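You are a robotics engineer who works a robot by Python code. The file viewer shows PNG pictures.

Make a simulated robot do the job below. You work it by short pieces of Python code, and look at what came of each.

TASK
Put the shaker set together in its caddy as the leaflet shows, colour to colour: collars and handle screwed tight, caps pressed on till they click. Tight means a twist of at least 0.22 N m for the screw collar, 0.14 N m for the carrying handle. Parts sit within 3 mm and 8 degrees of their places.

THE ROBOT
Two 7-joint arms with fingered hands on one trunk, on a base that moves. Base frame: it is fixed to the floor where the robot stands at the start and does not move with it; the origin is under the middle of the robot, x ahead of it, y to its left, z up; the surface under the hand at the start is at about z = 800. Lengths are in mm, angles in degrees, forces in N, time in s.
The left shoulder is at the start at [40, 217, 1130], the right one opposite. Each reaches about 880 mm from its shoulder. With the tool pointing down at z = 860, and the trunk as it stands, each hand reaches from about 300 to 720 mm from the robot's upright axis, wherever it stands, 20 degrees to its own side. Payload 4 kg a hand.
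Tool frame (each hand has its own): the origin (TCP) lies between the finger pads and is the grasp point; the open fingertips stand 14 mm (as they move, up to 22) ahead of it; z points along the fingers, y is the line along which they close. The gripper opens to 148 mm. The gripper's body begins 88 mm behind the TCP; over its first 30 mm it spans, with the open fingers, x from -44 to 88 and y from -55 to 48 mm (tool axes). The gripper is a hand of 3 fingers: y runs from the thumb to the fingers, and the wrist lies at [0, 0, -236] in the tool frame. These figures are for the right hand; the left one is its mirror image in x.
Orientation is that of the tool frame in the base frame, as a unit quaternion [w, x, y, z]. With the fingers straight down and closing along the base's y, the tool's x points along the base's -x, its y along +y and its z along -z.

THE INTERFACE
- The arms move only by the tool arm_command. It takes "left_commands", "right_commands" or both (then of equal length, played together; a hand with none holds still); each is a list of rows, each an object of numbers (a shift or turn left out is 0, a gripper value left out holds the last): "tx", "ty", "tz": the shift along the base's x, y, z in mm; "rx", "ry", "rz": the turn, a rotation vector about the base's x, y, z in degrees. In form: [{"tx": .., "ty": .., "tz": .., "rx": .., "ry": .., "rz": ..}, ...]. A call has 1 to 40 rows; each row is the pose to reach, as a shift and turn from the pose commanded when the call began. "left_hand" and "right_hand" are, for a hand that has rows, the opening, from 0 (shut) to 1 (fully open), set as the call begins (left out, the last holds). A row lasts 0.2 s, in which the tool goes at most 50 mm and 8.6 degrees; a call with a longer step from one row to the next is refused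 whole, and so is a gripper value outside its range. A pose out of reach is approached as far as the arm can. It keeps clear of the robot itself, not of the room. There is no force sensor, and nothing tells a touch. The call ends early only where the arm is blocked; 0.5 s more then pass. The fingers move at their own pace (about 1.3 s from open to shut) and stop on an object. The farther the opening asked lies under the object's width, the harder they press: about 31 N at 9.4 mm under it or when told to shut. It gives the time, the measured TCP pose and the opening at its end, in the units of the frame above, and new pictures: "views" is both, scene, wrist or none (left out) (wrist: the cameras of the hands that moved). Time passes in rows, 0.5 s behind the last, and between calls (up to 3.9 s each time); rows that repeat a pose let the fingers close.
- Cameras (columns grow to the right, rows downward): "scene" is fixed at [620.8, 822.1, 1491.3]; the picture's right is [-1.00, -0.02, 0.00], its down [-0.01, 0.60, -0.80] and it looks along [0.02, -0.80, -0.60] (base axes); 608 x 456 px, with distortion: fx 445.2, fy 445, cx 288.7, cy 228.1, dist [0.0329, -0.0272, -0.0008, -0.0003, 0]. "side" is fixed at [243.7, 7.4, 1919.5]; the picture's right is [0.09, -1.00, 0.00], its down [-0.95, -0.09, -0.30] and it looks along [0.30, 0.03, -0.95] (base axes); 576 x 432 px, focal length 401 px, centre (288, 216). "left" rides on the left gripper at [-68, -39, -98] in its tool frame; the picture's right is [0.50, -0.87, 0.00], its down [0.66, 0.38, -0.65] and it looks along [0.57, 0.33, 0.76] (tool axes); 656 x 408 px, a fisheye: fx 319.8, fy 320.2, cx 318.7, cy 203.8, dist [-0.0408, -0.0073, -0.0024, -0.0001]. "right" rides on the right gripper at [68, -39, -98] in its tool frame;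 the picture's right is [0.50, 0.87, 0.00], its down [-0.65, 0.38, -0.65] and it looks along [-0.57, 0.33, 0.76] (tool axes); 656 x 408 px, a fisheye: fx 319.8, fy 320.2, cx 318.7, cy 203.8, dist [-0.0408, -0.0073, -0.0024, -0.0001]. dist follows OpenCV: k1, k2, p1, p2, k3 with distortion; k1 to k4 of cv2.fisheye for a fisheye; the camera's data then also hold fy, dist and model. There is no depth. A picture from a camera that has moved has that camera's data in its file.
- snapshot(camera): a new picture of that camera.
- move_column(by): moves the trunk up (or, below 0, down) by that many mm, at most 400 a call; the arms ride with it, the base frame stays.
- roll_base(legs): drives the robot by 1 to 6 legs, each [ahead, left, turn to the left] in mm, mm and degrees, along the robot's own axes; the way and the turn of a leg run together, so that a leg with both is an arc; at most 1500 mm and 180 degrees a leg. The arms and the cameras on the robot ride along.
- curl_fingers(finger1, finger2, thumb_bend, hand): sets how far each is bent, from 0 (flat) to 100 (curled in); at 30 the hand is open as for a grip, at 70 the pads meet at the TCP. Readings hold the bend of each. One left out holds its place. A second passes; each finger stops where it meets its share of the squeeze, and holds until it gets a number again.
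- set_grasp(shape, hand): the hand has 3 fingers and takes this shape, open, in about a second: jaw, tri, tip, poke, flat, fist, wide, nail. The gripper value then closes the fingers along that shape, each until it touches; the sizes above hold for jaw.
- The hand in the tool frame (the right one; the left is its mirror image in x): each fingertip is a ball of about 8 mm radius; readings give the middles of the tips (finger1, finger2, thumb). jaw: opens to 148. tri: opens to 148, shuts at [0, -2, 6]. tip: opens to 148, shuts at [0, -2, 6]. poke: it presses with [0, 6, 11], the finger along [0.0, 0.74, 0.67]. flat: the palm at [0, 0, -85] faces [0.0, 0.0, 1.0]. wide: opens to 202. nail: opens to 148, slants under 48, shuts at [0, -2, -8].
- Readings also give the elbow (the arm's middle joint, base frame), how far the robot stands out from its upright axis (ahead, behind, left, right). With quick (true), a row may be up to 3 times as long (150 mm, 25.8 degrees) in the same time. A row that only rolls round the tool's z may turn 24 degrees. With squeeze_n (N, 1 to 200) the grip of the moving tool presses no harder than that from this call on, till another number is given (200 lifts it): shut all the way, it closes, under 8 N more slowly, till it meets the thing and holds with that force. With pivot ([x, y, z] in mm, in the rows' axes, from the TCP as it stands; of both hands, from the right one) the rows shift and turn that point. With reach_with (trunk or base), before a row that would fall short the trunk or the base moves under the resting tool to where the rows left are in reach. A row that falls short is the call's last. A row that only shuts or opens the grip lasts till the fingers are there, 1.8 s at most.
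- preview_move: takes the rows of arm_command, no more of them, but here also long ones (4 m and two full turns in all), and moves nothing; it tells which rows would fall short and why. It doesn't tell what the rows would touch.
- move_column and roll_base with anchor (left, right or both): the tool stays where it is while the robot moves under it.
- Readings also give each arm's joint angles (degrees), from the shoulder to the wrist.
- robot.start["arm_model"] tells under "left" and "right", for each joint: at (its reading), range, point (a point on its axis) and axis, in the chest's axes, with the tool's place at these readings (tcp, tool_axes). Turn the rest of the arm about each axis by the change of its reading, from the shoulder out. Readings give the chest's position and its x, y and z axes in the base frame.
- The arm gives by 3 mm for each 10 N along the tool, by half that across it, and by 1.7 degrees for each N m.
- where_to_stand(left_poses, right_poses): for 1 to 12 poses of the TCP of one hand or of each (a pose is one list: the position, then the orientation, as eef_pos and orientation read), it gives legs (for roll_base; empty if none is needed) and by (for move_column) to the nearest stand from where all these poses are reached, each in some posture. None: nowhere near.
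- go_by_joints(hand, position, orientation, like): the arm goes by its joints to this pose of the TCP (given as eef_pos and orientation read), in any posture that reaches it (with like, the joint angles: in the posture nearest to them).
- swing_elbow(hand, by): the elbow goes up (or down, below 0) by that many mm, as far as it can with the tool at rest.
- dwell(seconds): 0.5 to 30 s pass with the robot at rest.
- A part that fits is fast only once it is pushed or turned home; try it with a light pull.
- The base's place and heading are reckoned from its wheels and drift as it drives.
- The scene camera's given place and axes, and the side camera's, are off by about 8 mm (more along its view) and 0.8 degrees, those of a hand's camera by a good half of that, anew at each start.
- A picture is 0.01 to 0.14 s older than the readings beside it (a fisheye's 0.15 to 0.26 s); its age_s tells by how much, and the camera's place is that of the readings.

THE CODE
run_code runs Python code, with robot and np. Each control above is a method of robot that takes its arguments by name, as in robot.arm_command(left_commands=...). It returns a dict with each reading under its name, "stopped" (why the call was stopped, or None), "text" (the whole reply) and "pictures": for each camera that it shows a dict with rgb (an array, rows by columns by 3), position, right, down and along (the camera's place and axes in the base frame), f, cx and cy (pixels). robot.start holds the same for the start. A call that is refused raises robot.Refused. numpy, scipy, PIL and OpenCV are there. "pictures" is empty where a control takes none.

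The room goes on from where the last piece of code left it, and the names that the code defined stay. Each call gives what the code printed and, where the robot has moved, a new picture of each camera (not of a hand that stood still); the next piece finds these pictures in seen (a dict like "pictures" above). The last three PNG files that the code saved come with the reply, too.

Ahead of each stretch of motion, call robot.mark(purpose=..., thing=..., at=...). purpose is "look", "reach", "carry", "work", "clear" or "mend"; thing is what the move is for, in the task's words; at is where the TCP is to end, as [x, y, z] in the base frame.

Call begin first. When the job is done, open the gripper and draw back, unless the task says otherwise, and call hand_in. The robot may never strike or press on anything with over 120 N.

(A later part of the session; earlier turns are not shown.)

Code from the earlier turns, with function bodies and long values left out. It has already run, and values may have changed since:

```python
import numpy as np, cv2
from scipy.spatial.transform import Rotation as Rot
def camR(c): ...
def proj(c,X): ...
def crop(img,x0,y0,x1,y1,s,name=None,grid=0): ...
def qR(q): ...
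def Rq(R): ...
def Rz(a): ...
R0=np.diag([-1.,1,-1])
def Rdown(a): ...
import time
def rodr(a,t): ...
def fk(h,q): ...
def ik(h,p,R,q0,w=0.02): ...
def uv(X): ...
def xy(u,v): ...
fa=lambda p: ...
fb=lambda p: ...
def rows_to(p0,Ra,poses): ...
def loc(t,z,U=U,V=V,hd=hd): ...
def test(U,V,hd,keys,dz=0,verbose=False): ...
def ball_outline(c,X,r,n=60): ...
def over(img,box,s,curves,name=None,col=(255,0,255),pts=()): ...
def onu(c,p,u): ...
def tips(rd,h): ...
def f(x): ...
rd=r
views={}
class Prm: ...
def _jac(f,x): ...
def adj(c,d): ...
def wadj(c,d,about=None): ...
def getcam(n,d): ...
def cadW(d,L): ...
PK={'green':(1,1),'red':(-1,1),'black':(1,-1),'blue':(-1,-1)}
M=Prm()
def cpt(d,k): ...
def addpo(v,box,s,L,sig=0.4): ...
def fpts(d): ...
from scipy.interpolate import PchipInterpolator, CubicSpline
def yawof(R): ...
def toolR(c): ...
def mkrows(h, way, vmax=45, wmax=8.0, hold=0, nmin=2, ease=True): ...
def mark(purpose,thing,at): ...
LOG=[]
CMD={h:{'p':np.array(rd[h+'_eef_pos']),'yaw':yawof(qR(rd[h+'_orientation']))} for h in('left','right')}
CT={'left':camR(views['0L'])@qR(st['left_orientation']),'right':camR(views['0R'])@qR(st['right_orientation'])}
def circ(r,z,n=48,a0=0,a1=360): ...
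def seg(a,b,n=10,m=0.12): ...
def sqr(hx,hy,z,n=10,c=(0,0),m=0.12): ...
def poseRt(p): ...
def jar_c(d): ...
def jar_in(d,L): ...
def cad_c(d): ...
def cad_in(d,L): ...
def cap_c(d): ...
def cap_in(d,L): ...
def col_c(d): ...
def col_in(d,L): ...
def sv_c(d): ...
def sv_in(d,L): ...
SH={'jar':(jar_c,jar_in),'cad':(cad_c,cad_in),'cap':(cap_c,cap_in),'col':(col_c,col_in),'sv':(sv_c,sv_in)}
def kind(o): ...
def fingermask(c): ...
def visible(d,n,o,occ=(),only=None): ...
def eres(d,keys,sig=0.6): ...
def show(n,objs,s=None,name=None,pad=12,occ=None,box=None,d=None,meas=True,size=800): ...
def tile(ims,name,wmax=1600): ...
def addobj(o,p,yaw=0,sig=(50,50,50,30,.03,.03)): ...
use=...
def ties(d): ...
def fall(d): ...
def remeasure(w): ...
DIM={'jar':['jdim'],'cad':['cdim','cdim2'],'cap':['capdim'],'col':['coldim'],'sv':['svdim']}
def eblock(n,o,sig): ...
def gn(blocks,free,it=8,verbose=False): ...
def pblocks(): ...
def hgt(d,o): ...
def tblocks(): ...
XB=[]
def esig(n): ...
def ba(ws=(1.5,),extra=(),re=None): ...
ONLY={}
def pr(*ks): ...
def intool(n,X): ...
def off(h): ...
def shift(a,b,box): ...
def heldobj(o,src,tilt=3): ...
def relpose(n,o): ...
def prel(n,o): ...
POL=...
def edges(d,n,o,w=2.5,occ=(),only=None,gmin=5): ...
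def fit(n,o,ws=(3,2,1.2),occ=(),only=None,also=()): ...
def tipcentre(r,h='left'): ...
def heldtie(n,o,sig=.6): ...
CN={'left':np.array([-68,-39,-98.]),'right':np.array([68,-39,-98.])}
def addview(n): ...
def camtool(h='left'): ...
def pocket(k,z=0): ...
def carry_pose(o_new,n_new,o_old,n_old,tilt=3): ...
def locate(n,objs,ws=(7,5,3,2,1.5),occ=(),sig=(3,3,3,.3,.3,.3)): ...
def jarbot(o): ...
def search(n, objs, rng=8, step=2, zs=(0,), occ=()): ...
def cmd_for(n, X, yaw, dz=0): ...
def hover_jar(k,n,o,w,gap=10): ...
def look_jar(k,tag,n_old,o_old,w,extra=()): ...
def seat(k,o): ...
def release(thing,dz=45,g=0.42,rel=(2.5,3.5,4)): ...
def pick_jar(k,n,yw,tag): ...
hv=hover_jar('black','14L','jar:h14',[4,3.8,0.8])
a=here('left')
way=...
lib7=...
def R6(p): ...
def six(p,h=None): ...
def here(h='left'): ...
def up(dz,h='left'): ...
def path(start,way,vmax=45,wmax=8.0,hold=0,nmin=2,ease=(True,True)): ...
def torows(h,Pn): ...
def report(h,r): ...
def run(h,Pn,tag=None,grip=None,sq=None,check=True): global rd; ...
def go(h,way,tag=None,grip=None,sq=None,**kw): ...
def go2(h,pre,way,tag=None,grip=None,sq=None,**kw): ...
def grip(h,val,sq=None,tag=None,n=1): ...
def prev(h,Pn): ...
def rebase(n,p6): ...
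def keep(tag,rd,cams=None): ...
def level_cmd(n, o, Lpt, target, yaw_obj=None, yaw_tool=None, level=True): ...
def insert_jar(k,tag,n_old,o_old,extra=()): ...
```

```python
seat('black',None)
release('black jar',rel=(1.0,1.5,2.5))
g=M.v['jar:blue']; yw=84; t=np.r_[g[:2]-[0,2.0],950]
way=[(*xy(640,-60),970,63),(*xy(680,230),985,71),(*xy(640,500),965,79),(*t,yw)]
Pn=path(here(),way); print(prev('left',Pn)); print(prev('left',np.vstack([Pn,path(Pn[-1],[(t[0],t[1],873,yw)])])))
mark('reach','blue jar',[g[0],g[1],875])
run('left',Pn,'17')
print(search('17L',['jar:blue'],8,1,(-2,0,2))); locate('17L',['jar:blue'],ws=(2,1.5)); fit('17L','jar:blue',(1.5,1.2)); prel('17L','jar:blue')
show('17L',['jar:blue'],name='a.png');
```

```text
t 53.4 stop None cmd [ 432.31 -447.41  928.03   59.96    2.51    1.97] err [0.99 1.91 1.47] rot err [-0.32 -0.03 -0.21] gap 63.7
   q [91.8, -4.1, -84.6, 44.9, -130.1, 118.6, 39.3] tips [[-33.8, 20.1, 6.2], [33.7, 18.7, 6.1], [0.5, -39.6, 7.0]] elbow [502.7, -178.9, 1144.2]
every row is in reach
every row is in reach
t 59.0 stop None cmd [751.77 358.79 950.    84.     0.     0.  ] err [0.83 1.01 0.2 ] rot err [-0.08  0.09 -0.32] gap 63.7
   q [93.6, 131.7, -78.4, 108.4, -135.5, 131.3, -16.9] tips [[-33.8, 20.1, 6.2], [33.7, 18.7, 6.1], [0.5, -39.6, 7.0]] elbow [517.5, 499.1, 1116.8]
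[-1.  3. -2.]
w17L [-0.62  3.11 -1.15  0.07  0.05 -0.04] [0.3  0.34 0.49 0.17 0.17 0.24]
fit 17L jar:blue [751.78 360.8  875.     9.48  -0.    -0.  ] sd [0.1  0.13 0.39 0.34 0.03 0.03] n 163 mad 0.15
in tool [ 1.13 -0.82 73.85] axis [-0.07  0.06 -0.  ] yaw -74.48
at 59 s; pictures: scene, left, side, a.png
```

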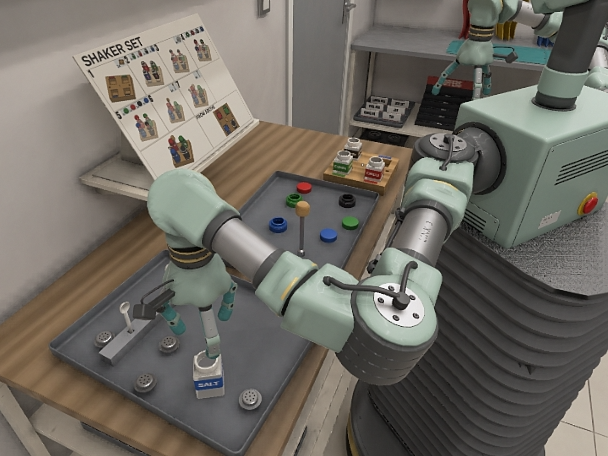

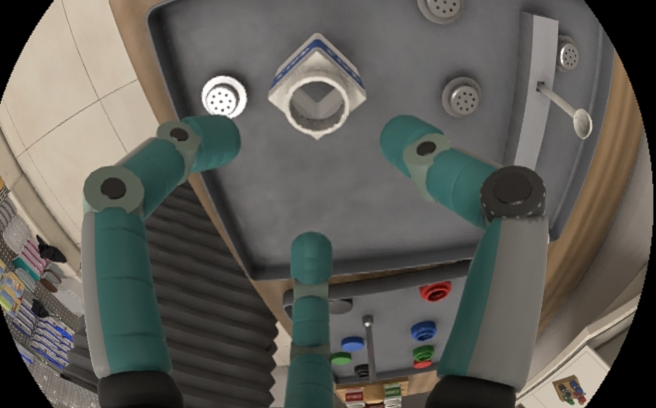

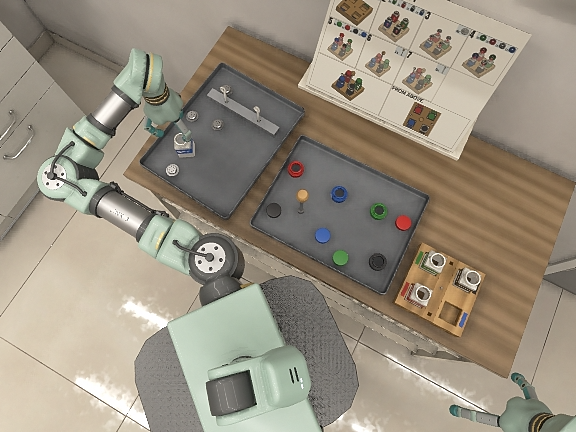

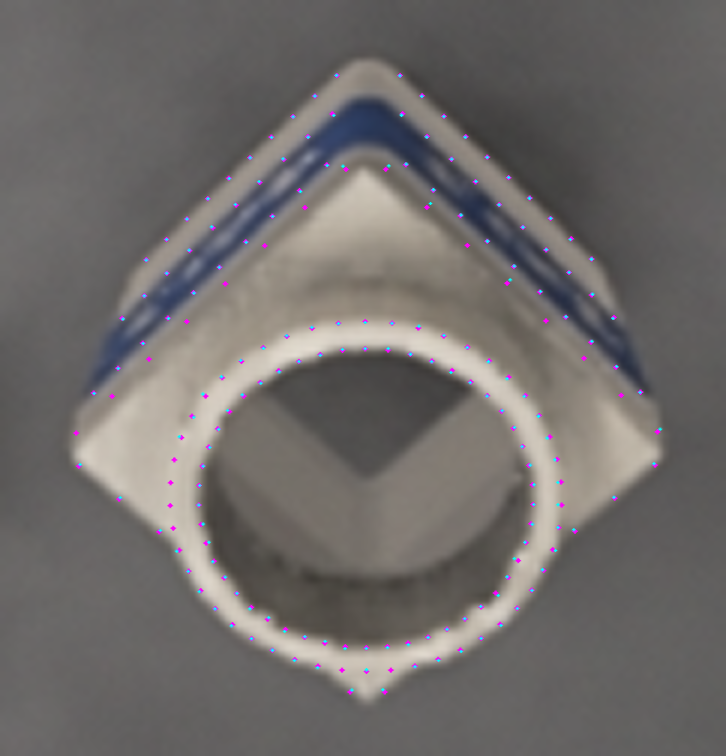

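```python
def pick_jar(k,n,yw,tag,dz=-1.5):
    g=M.v['jar:'+k]; t=cmd_for(n,g,yw,dz); print(t)
    go('left',[(t[0],t[1],915,yw),(*t,yw)],vmax=30)
    grip('left',0,15,tag); n2=tag+'L'; o='jar:h'+tag
    M.v['w'+n2]=M.v['w'+n]+[0,0,1.7,0,0,0]
    heldobj(o,'jar:'+k); fit(n2,o,(6,4,3,2,1.2)); prel(n2,o); print(tipcentre(rd)); show(n2,[o],name='a.png')
pick_jar('blue','17L',84,'18')
```

```text
[752.39 357.68 874.64]
t 60.6 stop None cmd [752.39 357.68 874.64  84.     0.     0.  ] err [2.01 0.42 1.26] rot err [-0.08  0.09 -0.32] gap 63.7
   q [102.6, 133.3, -92.5, 109.5, -138.4, 122.9, -12.4] tips [[-33.8, 20.1, 6.2], [33.7, 18.7, 6.1], [0.5, -39.6, 7.0]] elbow [514.0, 500.7, 1074.0]
t 62.3 stop None cmd [752.39 357.68 874.64  84.     0.     0.  ] err [0.61 2.12 1.26] rot err [ 0.09  0.08 -0.32] gap 40.9
   q [102.5, 133.3, -92.4, 109.4, -138.4, 123.0, -12.5] tips [[-23.7, 14.0, 5.6], [26.2, 13.8, 5.6], [0.0, -28.1, 5.8]] elbow [514.0, 500.7, 1074.0]
fit 18L jar:h18 [752.01 360.4  874.93   9.99  -0.3    0.07] sd [0.1  0.11 0.2  0.3  0.12 0.13] n 143 mad 0.19
in tool [ 0.37 -0.28  0.26] axis [-0.38  0.02 -0.  ] yaw -73.97
(array([1.2 , 0.29]), np.float64(28.419040119282705), np.float64(5.666666666666667))
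at 62 s; pictures: scene, left, side, a.png
```

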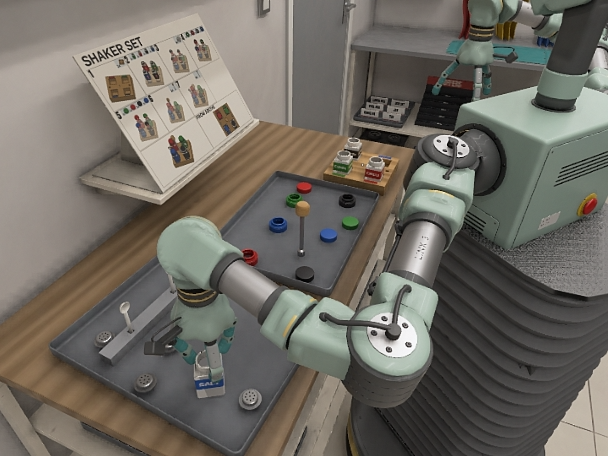

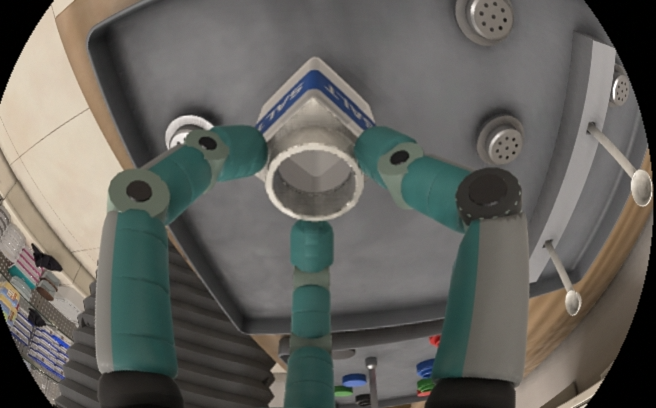

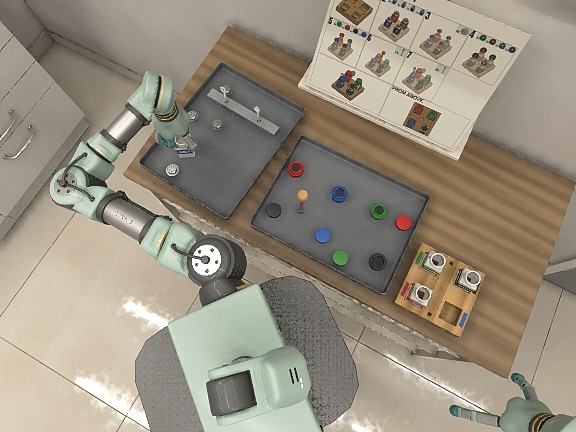

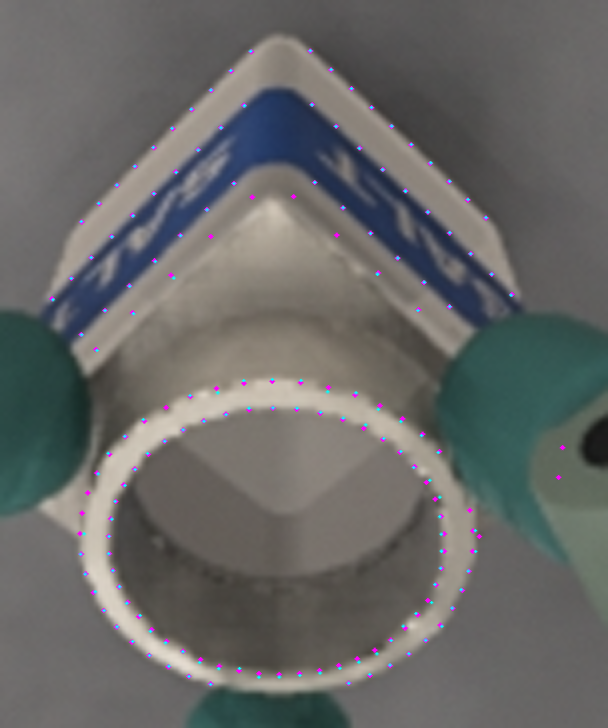

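```python
def hover_jar(k,n,o,w,gap=10):
    R,t=relpose(n,o); Q=R0@R; ry=np.degrees(np.arctan2(Q[1,0],Q[0,0])); yw=(M.v['cad:'][3]-ry-10)%90+10
    b=t+R@np.array([0,0,-M.v['jdim'][5]])
    return np.r_[pocket(k,gap)-Rdown(yw)@b-np.array(w[:3]),yw]
hv=hover_jar('blue','18L','jar:h18',[4.7,3.5,0.8]); print(hv,uv(hv[:3]))
mark('carry','blue jar',[hv[0],hv[1],hv[2]-28])
a=here('left')
way=[(a[0],a[1],925,a[3]),(*xy(630,480),970,77),(*xy(680,230),990,69),(*xy(620,-20),990,61),(*xy(500,-205),978,53),(hv[0]+2,hv[1]+1,940,hv[3]),tuple(hv)]
go2('left',[up(3)],way,tag='19')
PJ=['jar:Pgreen','jar:Pred','jar:Pblack']
d,dy=look_jar('blue','19','18L','jar:h18',[4.7,3.5,.8,.25,-.1,-.1],PJ)
```

```text
[ 341.98 -408.51  913.08   50.98] [ 473.13 -244.9 ]
t 68.8 stop None cmd [ 341.98 -408.51  913.08   50.98    0.      0.  ] err [0.62 2.01 0.42] rot err [-0.21 -0.1  -0.16] gap 39.9
   q [86.8, -3.8, -79.7, 69.1, -139.2, 122.0, 51.4] tips [[-23.1, 14.4, 5.4], [26.2, 13.8, 5.6], [-0.3, -26.6, 6.4]] elbow [506.0, -177.7, 1115.0]
w19L [ 3.52  1.93 -0.85  0.06 -0.09  0.02] [0.46 0.42 0.53 0.26 0.28 0.18]
fit 19L jar:h19 [ 344.69 -407.43  912.19  -21.46   -0.39   -0.64] sd [0.14 0.08 0.22 0.27 0.13 0.13] n 137 mad 0.23
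in tool [1.16 0.09 0.04] axis [-0.01  0.72 -0.  ] yaw -72.46
to go [ 0.89  2.06 -8.58] turn -1.525621188171769
at 69 s; pictures: scene, left, side, a.png
```

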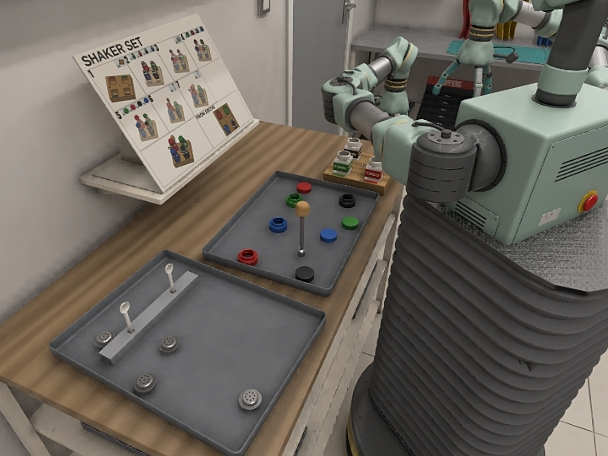

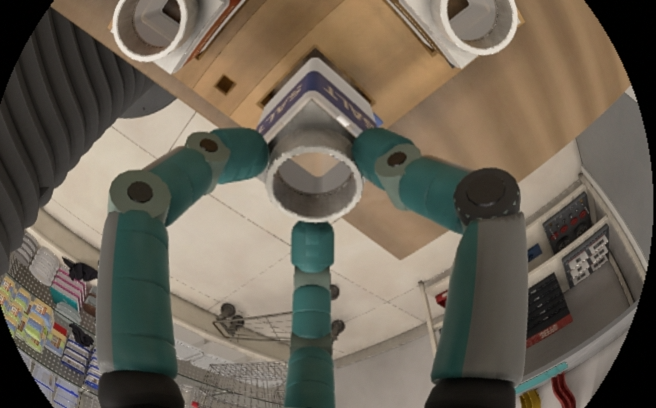

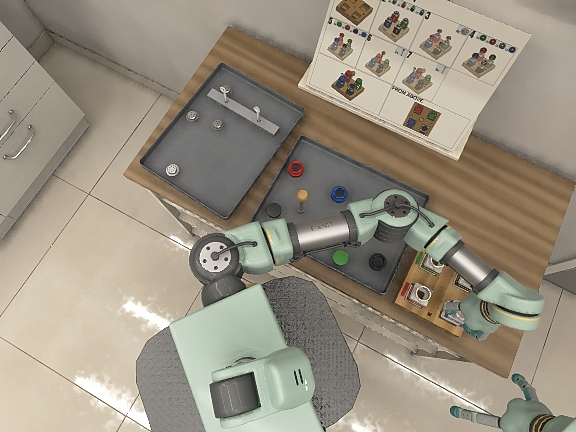

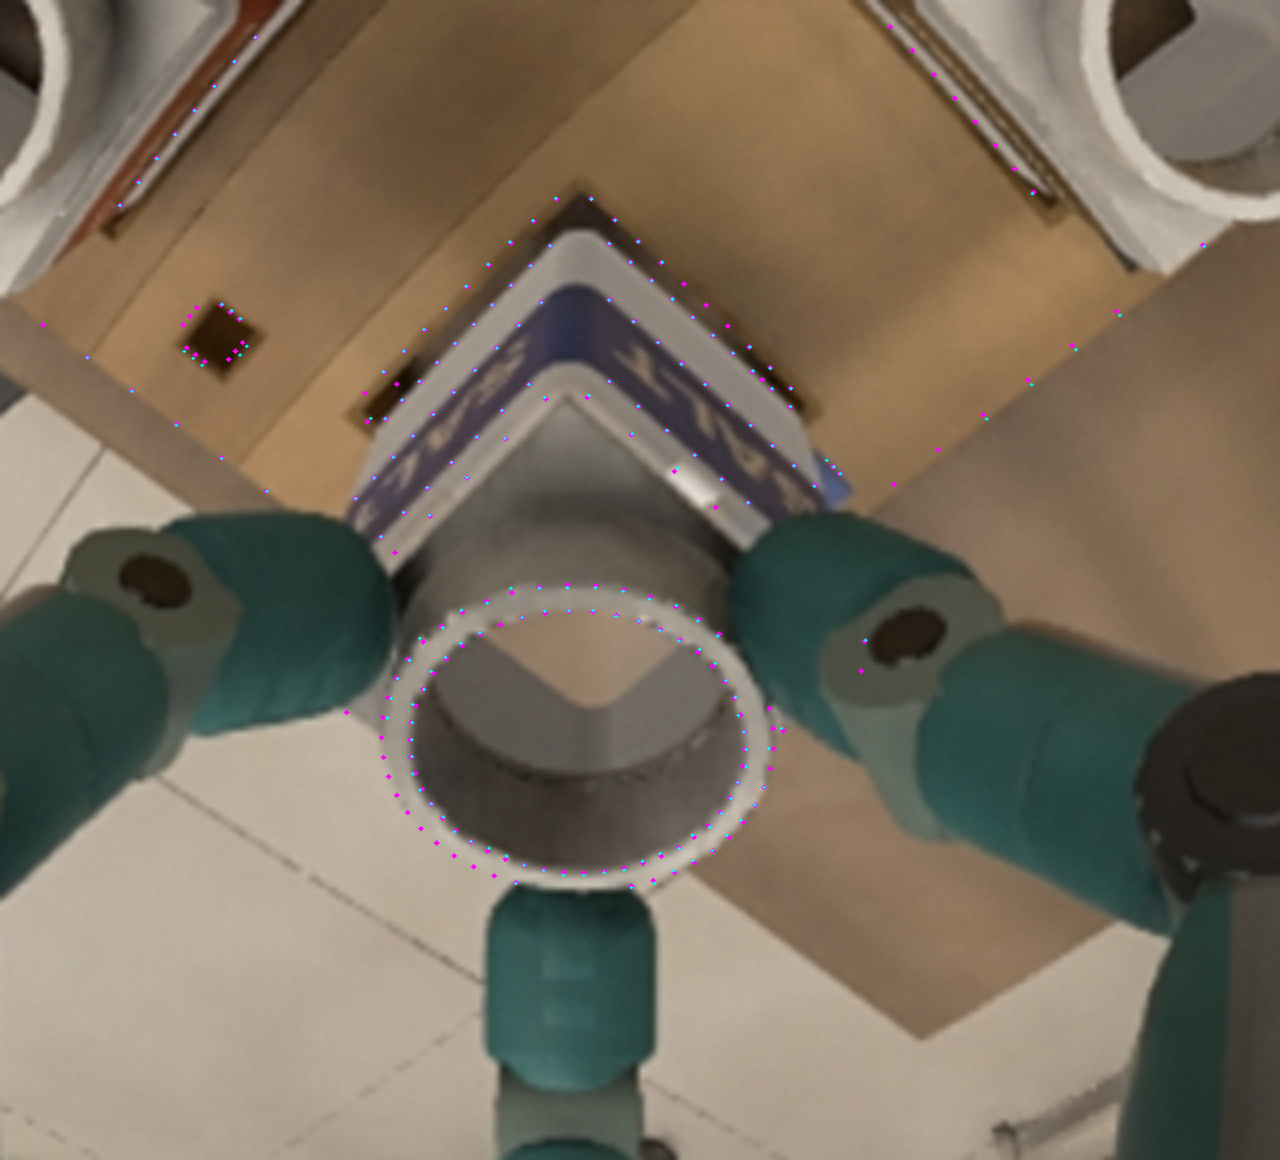

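```python
M.add('cdim3',[1.5,1.5,5.2],[1,1,1])
def cad_c(d):
    Hx,Hy,ax,ay,b,ho,dp,th=d['cdim']; tx,ty,to,hh=d['cdim2']; ch,cz,hq=d['cdim3']; o={'top':sqr(Hx,Hy,0,24,m=.03)+('all',),'bot':sqr(Hx,Hy,-th,12)+('front',)}
    for k,(i,j) in PK.items():
        o['p'+k]=sqr(b,b,-cz,10,(i*ax,j*ay),m=.07)+('all',); o['q'+k]=sqr(b+ch,b+ch,0,10,(i*ax,j*ay),m=.07)+('all',); o['t'+k]=sqr(tx,ty,0.2,4,(i*ax,j*to),m=.25)+('all',); o['f'+k]=sqr(b,b,-dp,6,(i*ax,j*ay))+('back',)
    for i in(-1,1): o['h%d'%i]=sqr(hh,hh,-cz,3,(i*ho,0),m=.3)+('all',); o['g%d'%i]=sqr(hq,hq,0,3,(i*ho,0),m=.3)+('all',)
    return o
def cad_in(d,L):
    Hx,Hy,ax,ay,b,ho,dp,th=d['cdim']; x,y,z=np.abs(L[...,0]),np.abs(L[...,1]),L[...,2]
    return (z<-1.6)&(z>-th)&(x<Hx)&(y<Hy)&~((np.abs(x-ax)<b+.2)&(np.abs(y-ay)<b+.2)&(z>-dp-.1))
SH['cad']=(cad_c,cad_in); DIM['cad']=['cdim','cdim2','cdim3']
POL['cad'].update({'q'+k:1 for k in PK}); POL['cad'].update({'g1':1,'g-1':1})
M.v['cdim'][4]=23.6; M.v['cdim2'][3]=3.8
for n in('2S','2T','1R','1L','0R'): ONLY[n,'cad:']=['top','bot','t*']
tile([show('11L',['cad:'],box=(440,50,580,180),s=7,occ=['cad:','jar:h11','jar:Pgreen'],meas=False),show('15L',['cad:'],box=(285,0,330,40),s=10,meas=False),show('19L',['cad:'],box=(200,60,245,105),s=10,meas=False)],'a.png')
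```

```text
at 69 s; pictures: a.png
```

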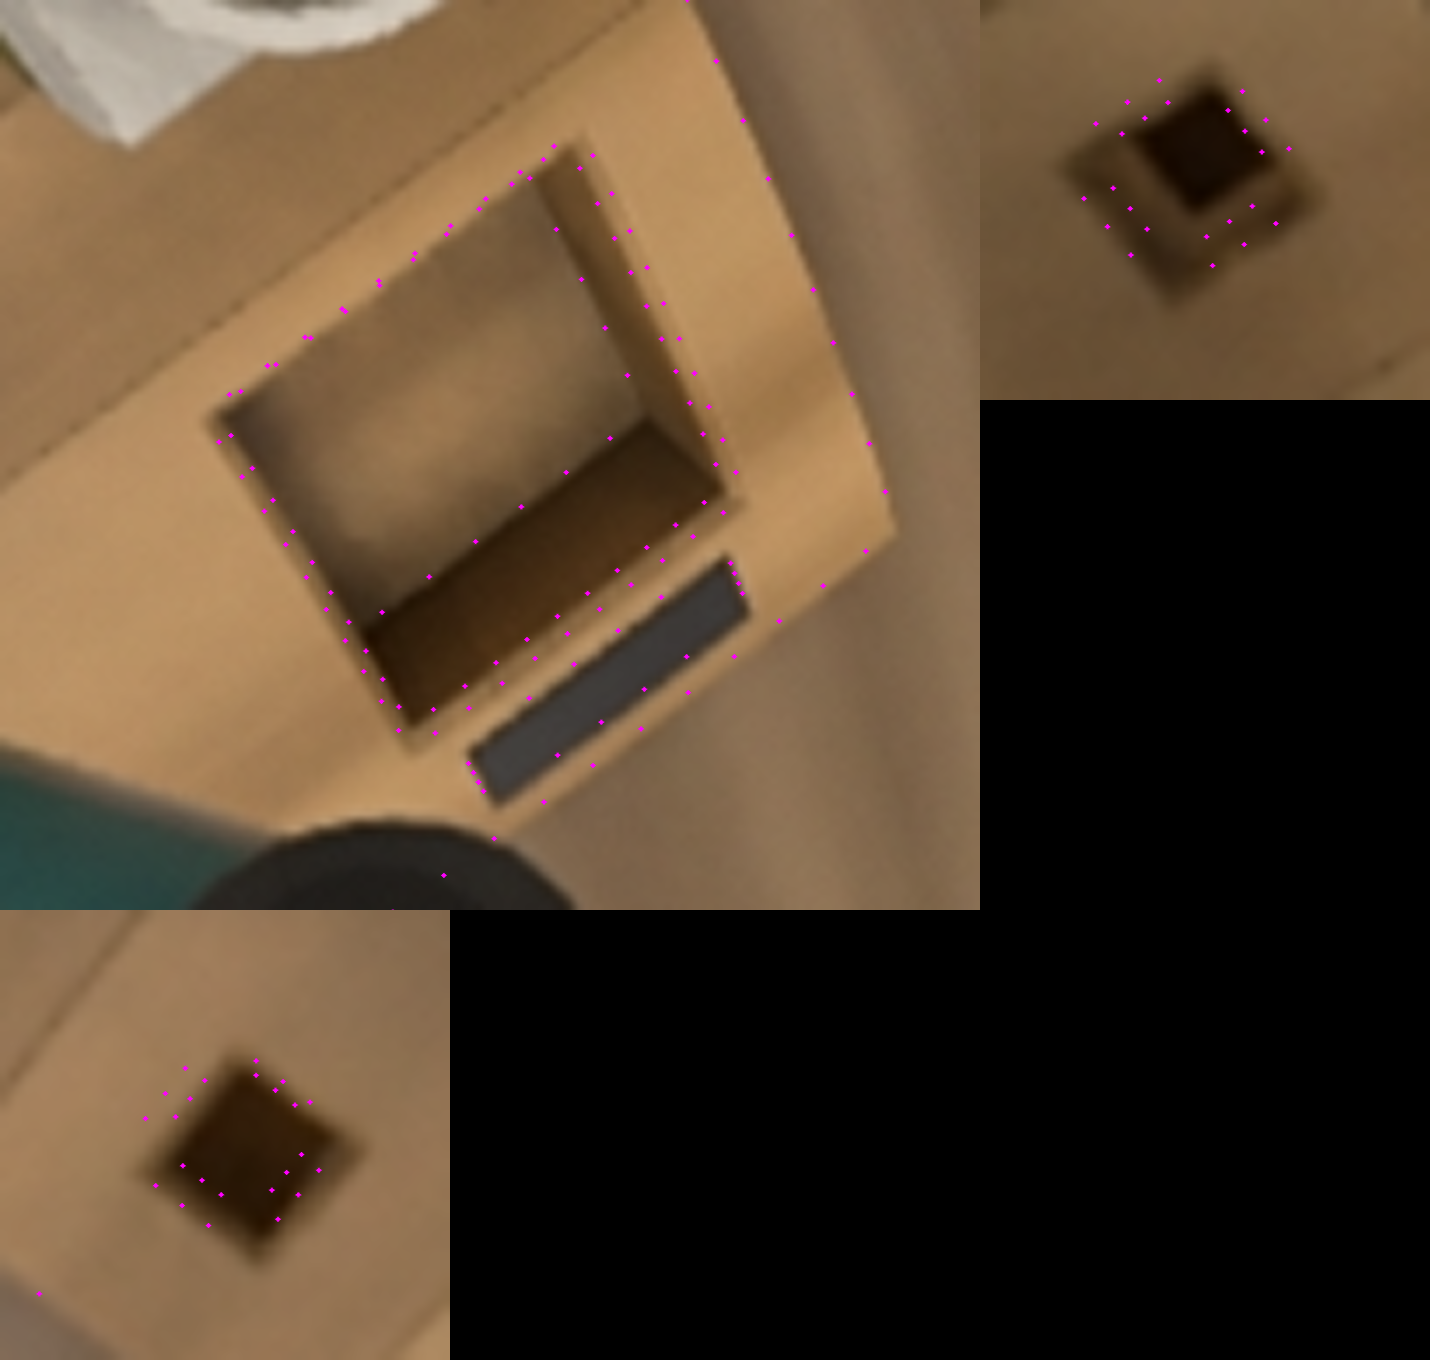

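```python
M.v['cdim2'][3]=4.0; M.v['cdim3'][:]=[1.3,1.2,5.3]; M.v['cdim'][4]=23.8
LOOSE=(np.zeros(6),np.array([4,4,3,.25,.25,.3]))
OCC={}
for n,o,ex in(('8L','jar:h8',[]),('11L','jar:h11',PJ[:1]),('12L','jar:h12',PJ[:1]),('15L','jar:h15',PJ[:2]),('16L','jar:h16',PJ[:2]),('19L','jar:h19',PJ)):
    use[n]=['cad:',o]+[e for e in ex if not(n=='19L' and 'green' in e)]; M.prior['w'+n]=LOOSE
    XB.append(heldtie(n,o,.8))
for n in('6L','7L'): M.prior['w'+n]=LOOSE
for n in('8L','12L','16L'): ONLY[n,use[n][1]]=['in','out','sh','l1','l2']
for n in use:
    for o in use[n]:
        if o.startswith('jar:P'): ONLY[n,o]=['in','out','sh','l1','l2']
for n,L in(('9L',['jar:red','jar:blue','cap:black','col:blue','col:green','cap:green','col:black']),('13L',['jar:black','jar:blue','col:red','col:blue','cap:black']),('17L',['jar:blue','col:red','col:blue','cap:blue'])):
    use[n]=L; M.prior['w'+n]=LOOSE
    if 'col:red' in L: ONLY[n,'col:red']=['in','bead','sh']
    if 'cap:black' in L: ONLY[n,'cap:black']=['top']
for n in('2L','3L','4L','5L'): M.prior['w'+n]=(np.zeros(6),np.array([1.5,1.5,1.5,.2,.2,.2]))
t0=time.time(); print(ba((2,1.5,1.2)),time.time()-t0)
pr('dleft','jdim','cdim','cdim2','cdim3','floor','cad:',*PJ,*['w'+n for n in use if n[-1]=='L']); print(camtool())
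for k,o in(('green','jar:h8'),('red','jar:h12'),('black','jar:h16'),('blue','jar:h19'))+tuple((p[5:],p) for p in PJ): print(k,o,pocket(k)-jarbot(o),M.v[o][3:])
show('19L',use['19L'],box=(100,0,530,290),s=4,name='a.png');
```

```text
1157.0396597594313 43.13978433609009
dleft [ 1.46  1.06  4.51  0.69 -0.33  0.24] [0.29 0.55 0.63 0.07 0.08 0.08]
jdim [18.65 15.95 15.4  22.43 22.92 71.73 21.72 47.03 23.04] [0.04 0.03 0.09 0.05 0.08 0.19 0.13 0.16 0.06]
cdim [91.41 91.28 47.75 47.7  23.74 75.37 19.83 31.01] [0.16 0.17 0.09 0.09 0.05 0.15 0.15 0.67]
cdim2 [20.02  5.06 81.48  4.35] [0.06 0.06 0.15 0.1 ]
cdim3 [1.8  1.82 4.75] [0.05 0.07 0.07]
floor [803.71] [0.61]
cad: [ 408.7  -380.43  832.58  -23.09    0.      0.01] [0.49 0.51 0.57 0.09 0.03 0.03]
jar:Pgreen [ 470.98 -355.69  885.97  -23.32   -0.05   -0.02] [0.47 0.49 0.55 0.28 0.09 0.09]
jar:Pred [ 383.04 -318.01  886.24  -22.73    0.04    0.01] [0.49 0.5  0.56 0.38 0.09 0.09]
jar:Pblack [ 433.59 -444.04  886.56  -22.28   -0.     -0.  ] [0.54 0.63 0.68 0.44 0.1  0.1 ]
w1L [-2.11 -4.13 -2.34  0.17  0.21  0.1 ] [0.78 0.65 0.78 0.1  0.12 0.07]
w2L [ 1.32 -1.37 -1.22 -0.05 -0.01  0.02] [0.65 0.67 0.57 0.07 0.09 0.07]
w3L [ 1.12 -0.58  1.44  0.03  0.15  0.  ] [0.64 0.66 0.57 0.07 0.09 0.07]
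w4L [ 0.87 -0.59  0.71 -0.03 -0.02 -0.01] [0.65 0.67 0.57 0.07 0.09 0.07]
w5L [ 1.22 -0.21 -1.39 -0.07 -0.1  -0.04] [0.65 0.68 0.58 0.07 0.11 0.07]
w6L [ 3.54  3.03 -0.73  0.15  0.06  0.12] [0.54 0.55 0.62 0.1  0.12 0.08]
w7L [ 4.49  3.91  0.62  0.14 -0.03 -0.05] [0.53 0.54 0.6  0.09 0.11 0.09]
w8L [ 3.97  3.65  3.85  0.06  0.   -0.02] [0.53 0.53 0.63 0.09 0.11 0.09]
w11L [5.72 3.32 0.7  0.19 0.02 0.04] [0.52 0.53 0.62 0.1  0.09 0.09]
w12L [ 4.66  3.19  3.75  0.12 -0.02  0.05] [0.51 0.53 0.62 0.1  0.08 0.09]
w15L [ 5.11  4.93  0.75  0.06 -0.24  0.19] [0.58 0.59 0.63 0.1  0.1  0.09]
w16L [ 4.61  4.14  1.21 -0.01 -0.06 -0.21] [0.59 0.59 0.63 0.1  0.1  0.09]
w19L [ 4.01  2.21 -0.15 -0.13 -0.03 -0.15] [0.6  0.62 0.68 0.19 0.16 0.16]
w9L [ 1.36  3.35 -1.87 -0.03  0.15 -0.01] [0.74 0.79 0.6  0.07 0.08 0.08]
w13L [ 0.58  3.16 -0.6   0.04  0.1   0.16] [0.75 0.76 0.59 0.08 0.09 0.08]
w17L [ 0.54  3.03 -1.14 -0.1   0.04 -0.1 ] [0.82 0.84 0.66 0.08 0.11 0.07]
[-64.02 -38.39 -95.28]
green jar:h8 [ 0.74  0.51 18.12] [66.62 -0.1  -0.47]
red jar:h12 [ 0.97  0.38 16.44] [67.06 -0.2  -0.38]
black jar:h16 [ 0.42  0.18 18.14] [66.75 -0.31 -0.01]
blue jar:h19 [ 0.47  1.94 -9.11] [-21.73  -0.52  -0.66]
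green jar:Pgreen [ 0.32  0.49 18.33] [-23.32  -0.05  -0.02]
red jar:Pred [ 0.45  0.14 18.07] [-22.73   0.04   0.01]
black jar:Pblack [ 0.33  1.02 17.74] [-22.28  -0.    -0.  ]
at 69 s; pictures: a.png
```

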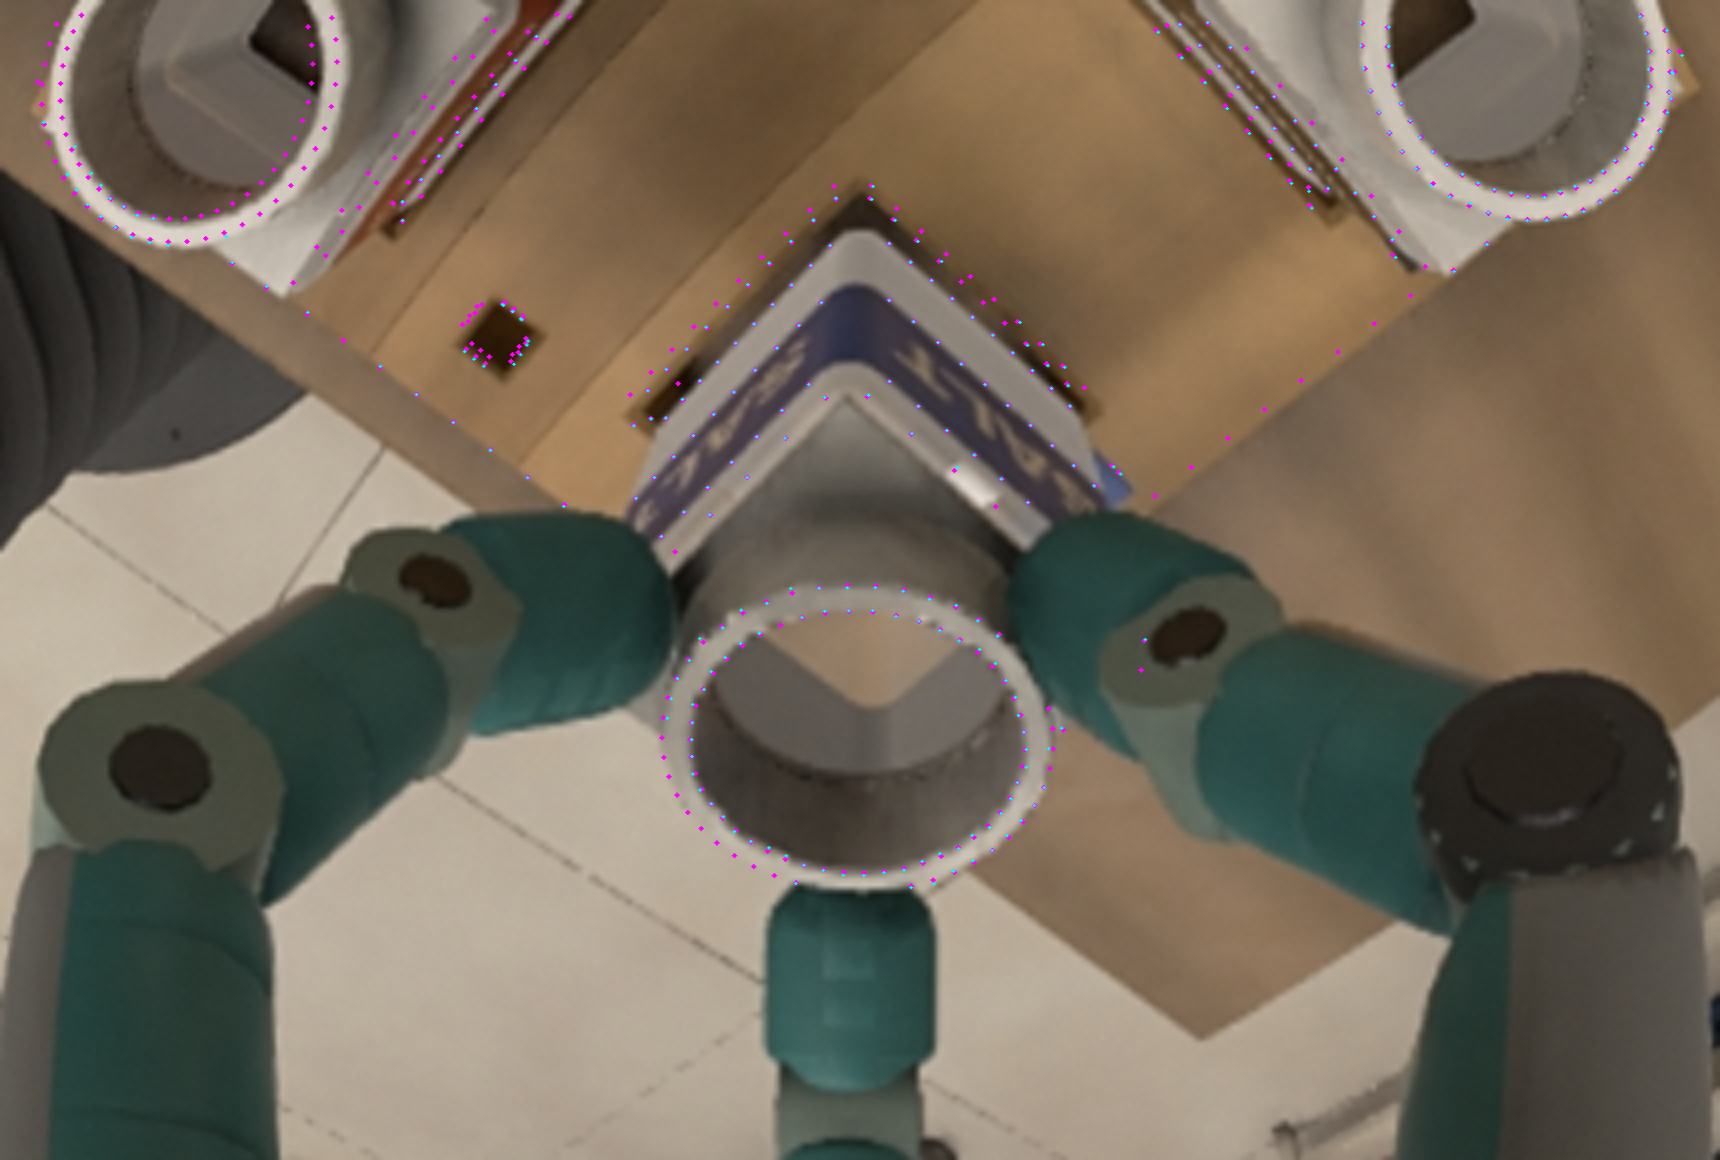

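```python
n='19L'; Rrel=relpose(n,'jar:h19')
def setheld(o,n,rel,tilt=3):
    R,t=rel; c=views[n]; w=M.v['w'+n]; Rt=Rot.from_rotvec(np.radians(w[3:])).as_matrix()@toolR(c)
    X=np.array(c['rd'][c['cam']+'_eef_pos'])+w[:3]+Rt@t; Q=Rt@R; yw=np.degrees(np.arctan2(Q[1,0],Q[0,0])); tl=Rot.from_matrix(Q@Rz(-yw)).as_rotvec(degrees=True)
    M.add(o,[*X,yw,tl[0],tl[1]],[50,50,50,30,tilt,tilt])
ONLY[n,'jar:Pred']=['in','out']; ONLY[n,'jar:Pblack']=['in','out']
locate(n,['jar:Pred','jar:Pblack'],ws=(5,4,3,2))
setheld('jar:h19',n,Rrel)
locate(n,['jar:Pred','jar:Pblack','cad:'],ws=(2,1.5,1.2),occ=['jar:h19'])
setheld('jar:h19',n,Rrel); print(pocket('blue')-jarbot('jar:h19'),M.v['jar:h19'][3:])
show('19L',use['19L'],box=(100,0,530,290),s=4,name='a.png');
```

```text
w19L [ 4.23  3.18  0.65 -0.13 -0.09 -0.42] [0.18 0.22 0.35 0.22 0.28 0.09]
w19L [ 4.06  3.    0.08  0.22 -0.45 -0.5 ] [0.1  0.14 0.13 0.12 0.09 0.05]
[-0.09  0.71 -9.33] [-22.09  -0.17  -1.07]
at 69 s; pictures: a.png
```

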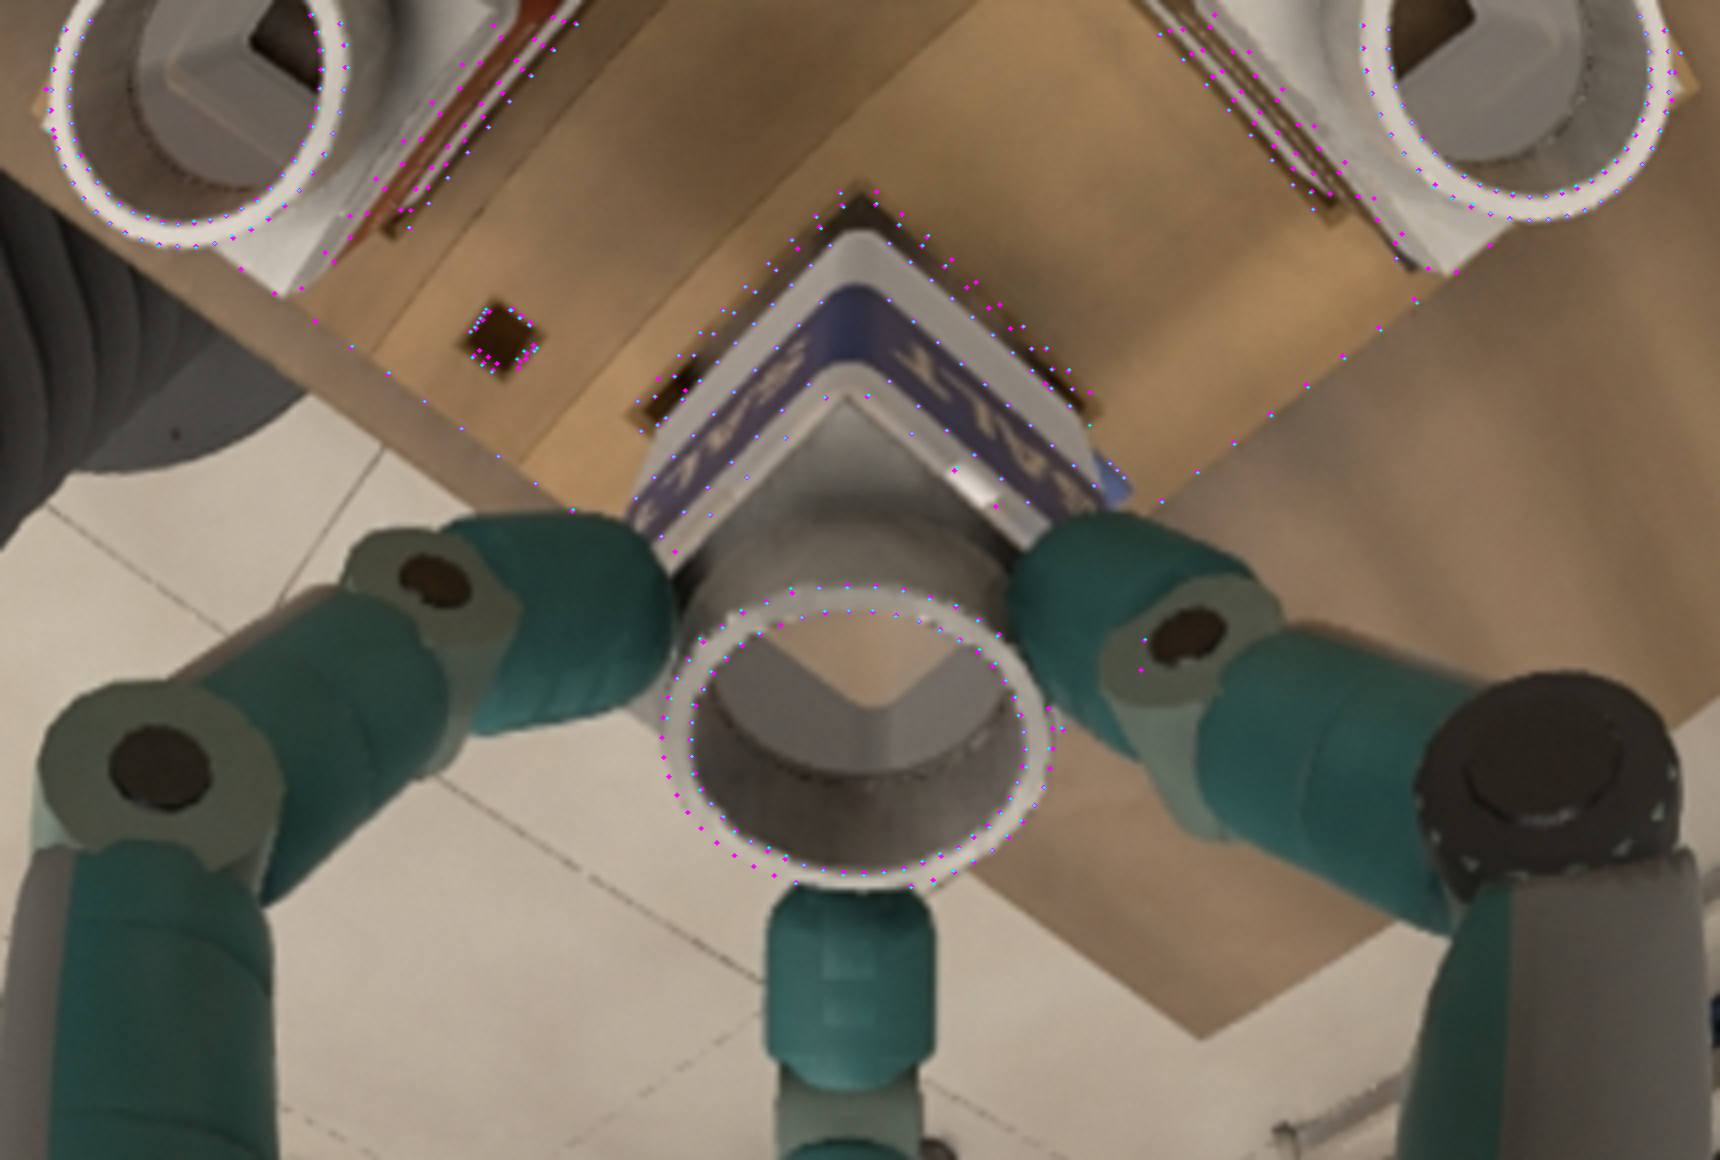

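```python
M.v['w19L'][3:5]*=0.5
p1=level_cmd('19L','jar:h19',[0,0,-M.v['jdim'][5]],pocket('blue',5),M.v['cad:'][3]); M.v['w19L'][3:5]*=2
p1=level_cmd('19L','jar:h19',[0,0,-M.v['jdim'][5]],pocket('blue',5),M.v['cad:'][3],level=False); p2=p1.copy(); p2[2]-=5+18+1.5; print(p1)
go2('left',[p1],[p2],tag='20',vmax=8)
n='20L'; M.v['w'+n]=M.v['w19L']+[0,0,1.5,0,0,0]; setheld('jar:h20',n,Rrel)
for o in PJ: ONLY[n,o]=['in','out']
locate(n,['cad:','jar:Pred','jar:Pblack'],ws=(5,3,2,1.5),occ=['jar:h20']); setheld('jar:h20',n,Rrel); fit(n,'jar:h20',(3,2,1.2),occ=['cad:'])
print('seated',pocket('blue')-jarbot('jar:h20'))
show(n,['cad:','jar:h20','jar:Pred','jar:Pblack'],box=(60,0,560,290),s=3,name='a.png');
```

```text
[ 341.91 -407.81  908.75   49.98    0.      0.  ]
t 70.3 stop None cmd [ 341.91 -407.81  884.25   49.98    0.      0.  ] err [0.79 0.91 3.65] rot err [-0.1  -0.05 -0.19] gap 39.7
   q [83.7, -3.7, -79.3, 69.4, -141.7, 121.1, 50.5] tips [[-23.1, 14.4, 5.4], [26.2, 13.8, 5.6], [-0.3, -26.6, 6.4]] elbow [505.4, -180.0, 1090.4]
w20L [ 5.44  3.4   3.86  0.17 -0.44 -0.65] [0.07 0.1  0.14 0.11 0.11 0.05]
fit 20L jar:h20 [ 346.09 -404.93  888.46  -23.06   -0.38   -0.76] sd [0.14 0.08 0.22 0.32 0.19 0.18] n 118 mad 0.24
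seated [-0.97 -0.18 15.84]
at 70 s; pictures: scene, left, side, a.png
```

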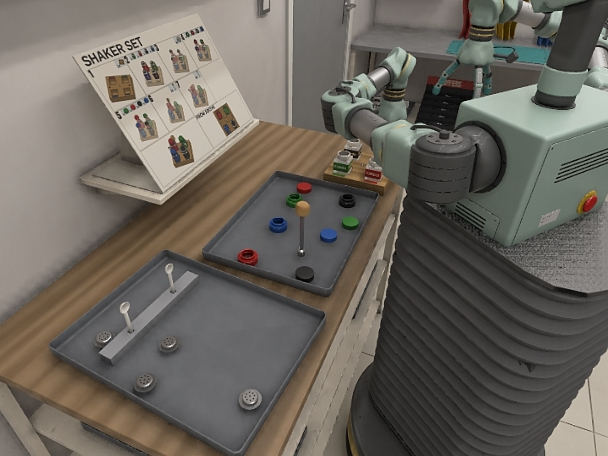

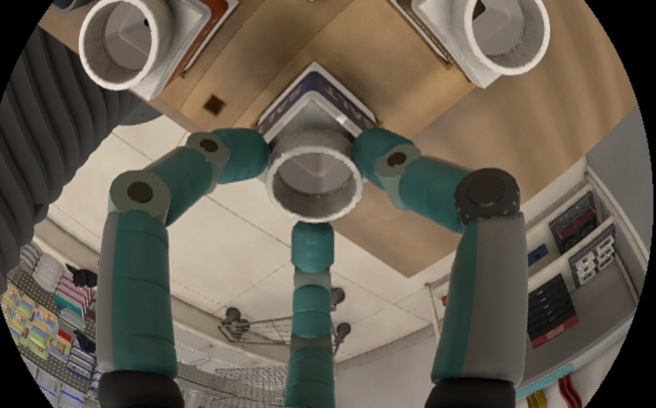

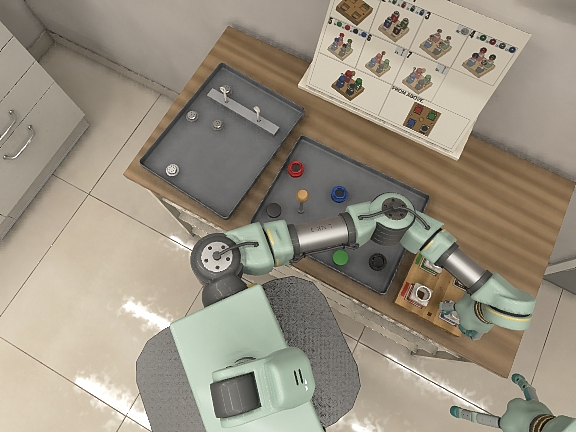

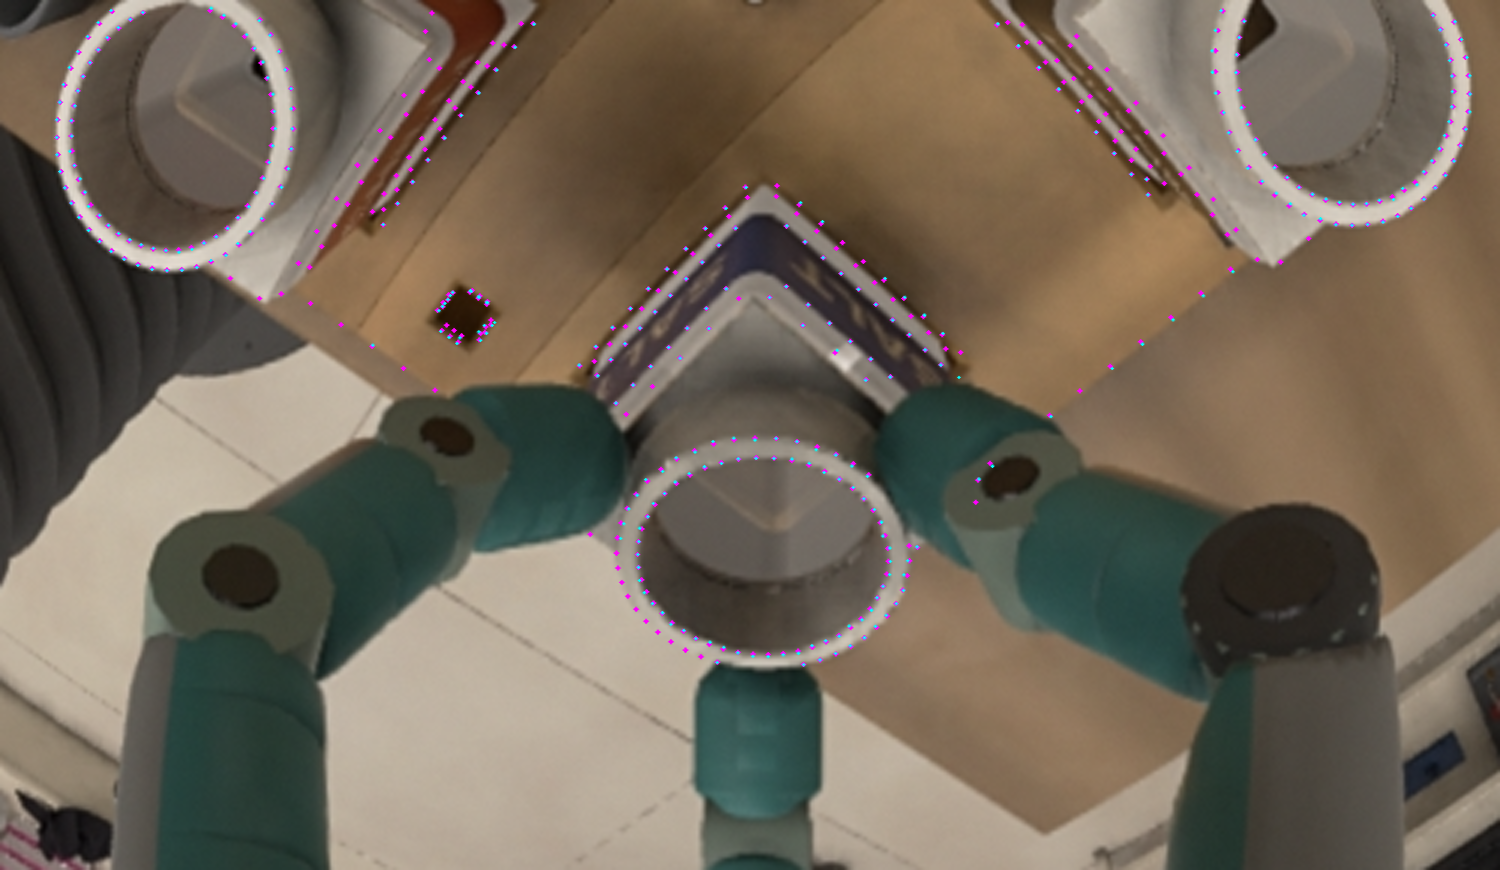

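```python
ims=[]
for n,k,r in(('14L','sv3',48),('18L','sv3',36),('18L','sv2',40),('17L','sv1',32),('3L','sv1',32),('10L','sv3',32),('17L','sv4',26),('18L','sv4',26)):
    p=proj(getcam(n,M.v) if 'w'+n in M.v else views[n],M.v[k]-[0,0,5])[0].astype(int); y0=max(p[1]-r,0)
    ims.append(crop(views[n]['rgb'],p[0]-r,y0,p[0]+r,y0+2*r,int(480/(2*r))))
tile(ims,'a.png',1800)
ims=[crop(views['18L']['rgb'],560,100,656,330,5),crop(views['17L']['rgb'],510,60,610,160,7),crop(views['9L']['rgb'],50,0,160,90,7)]
tile(ims,'b.png',2000)
```

```text
at 70 s; pictures: a.png, b.png
```

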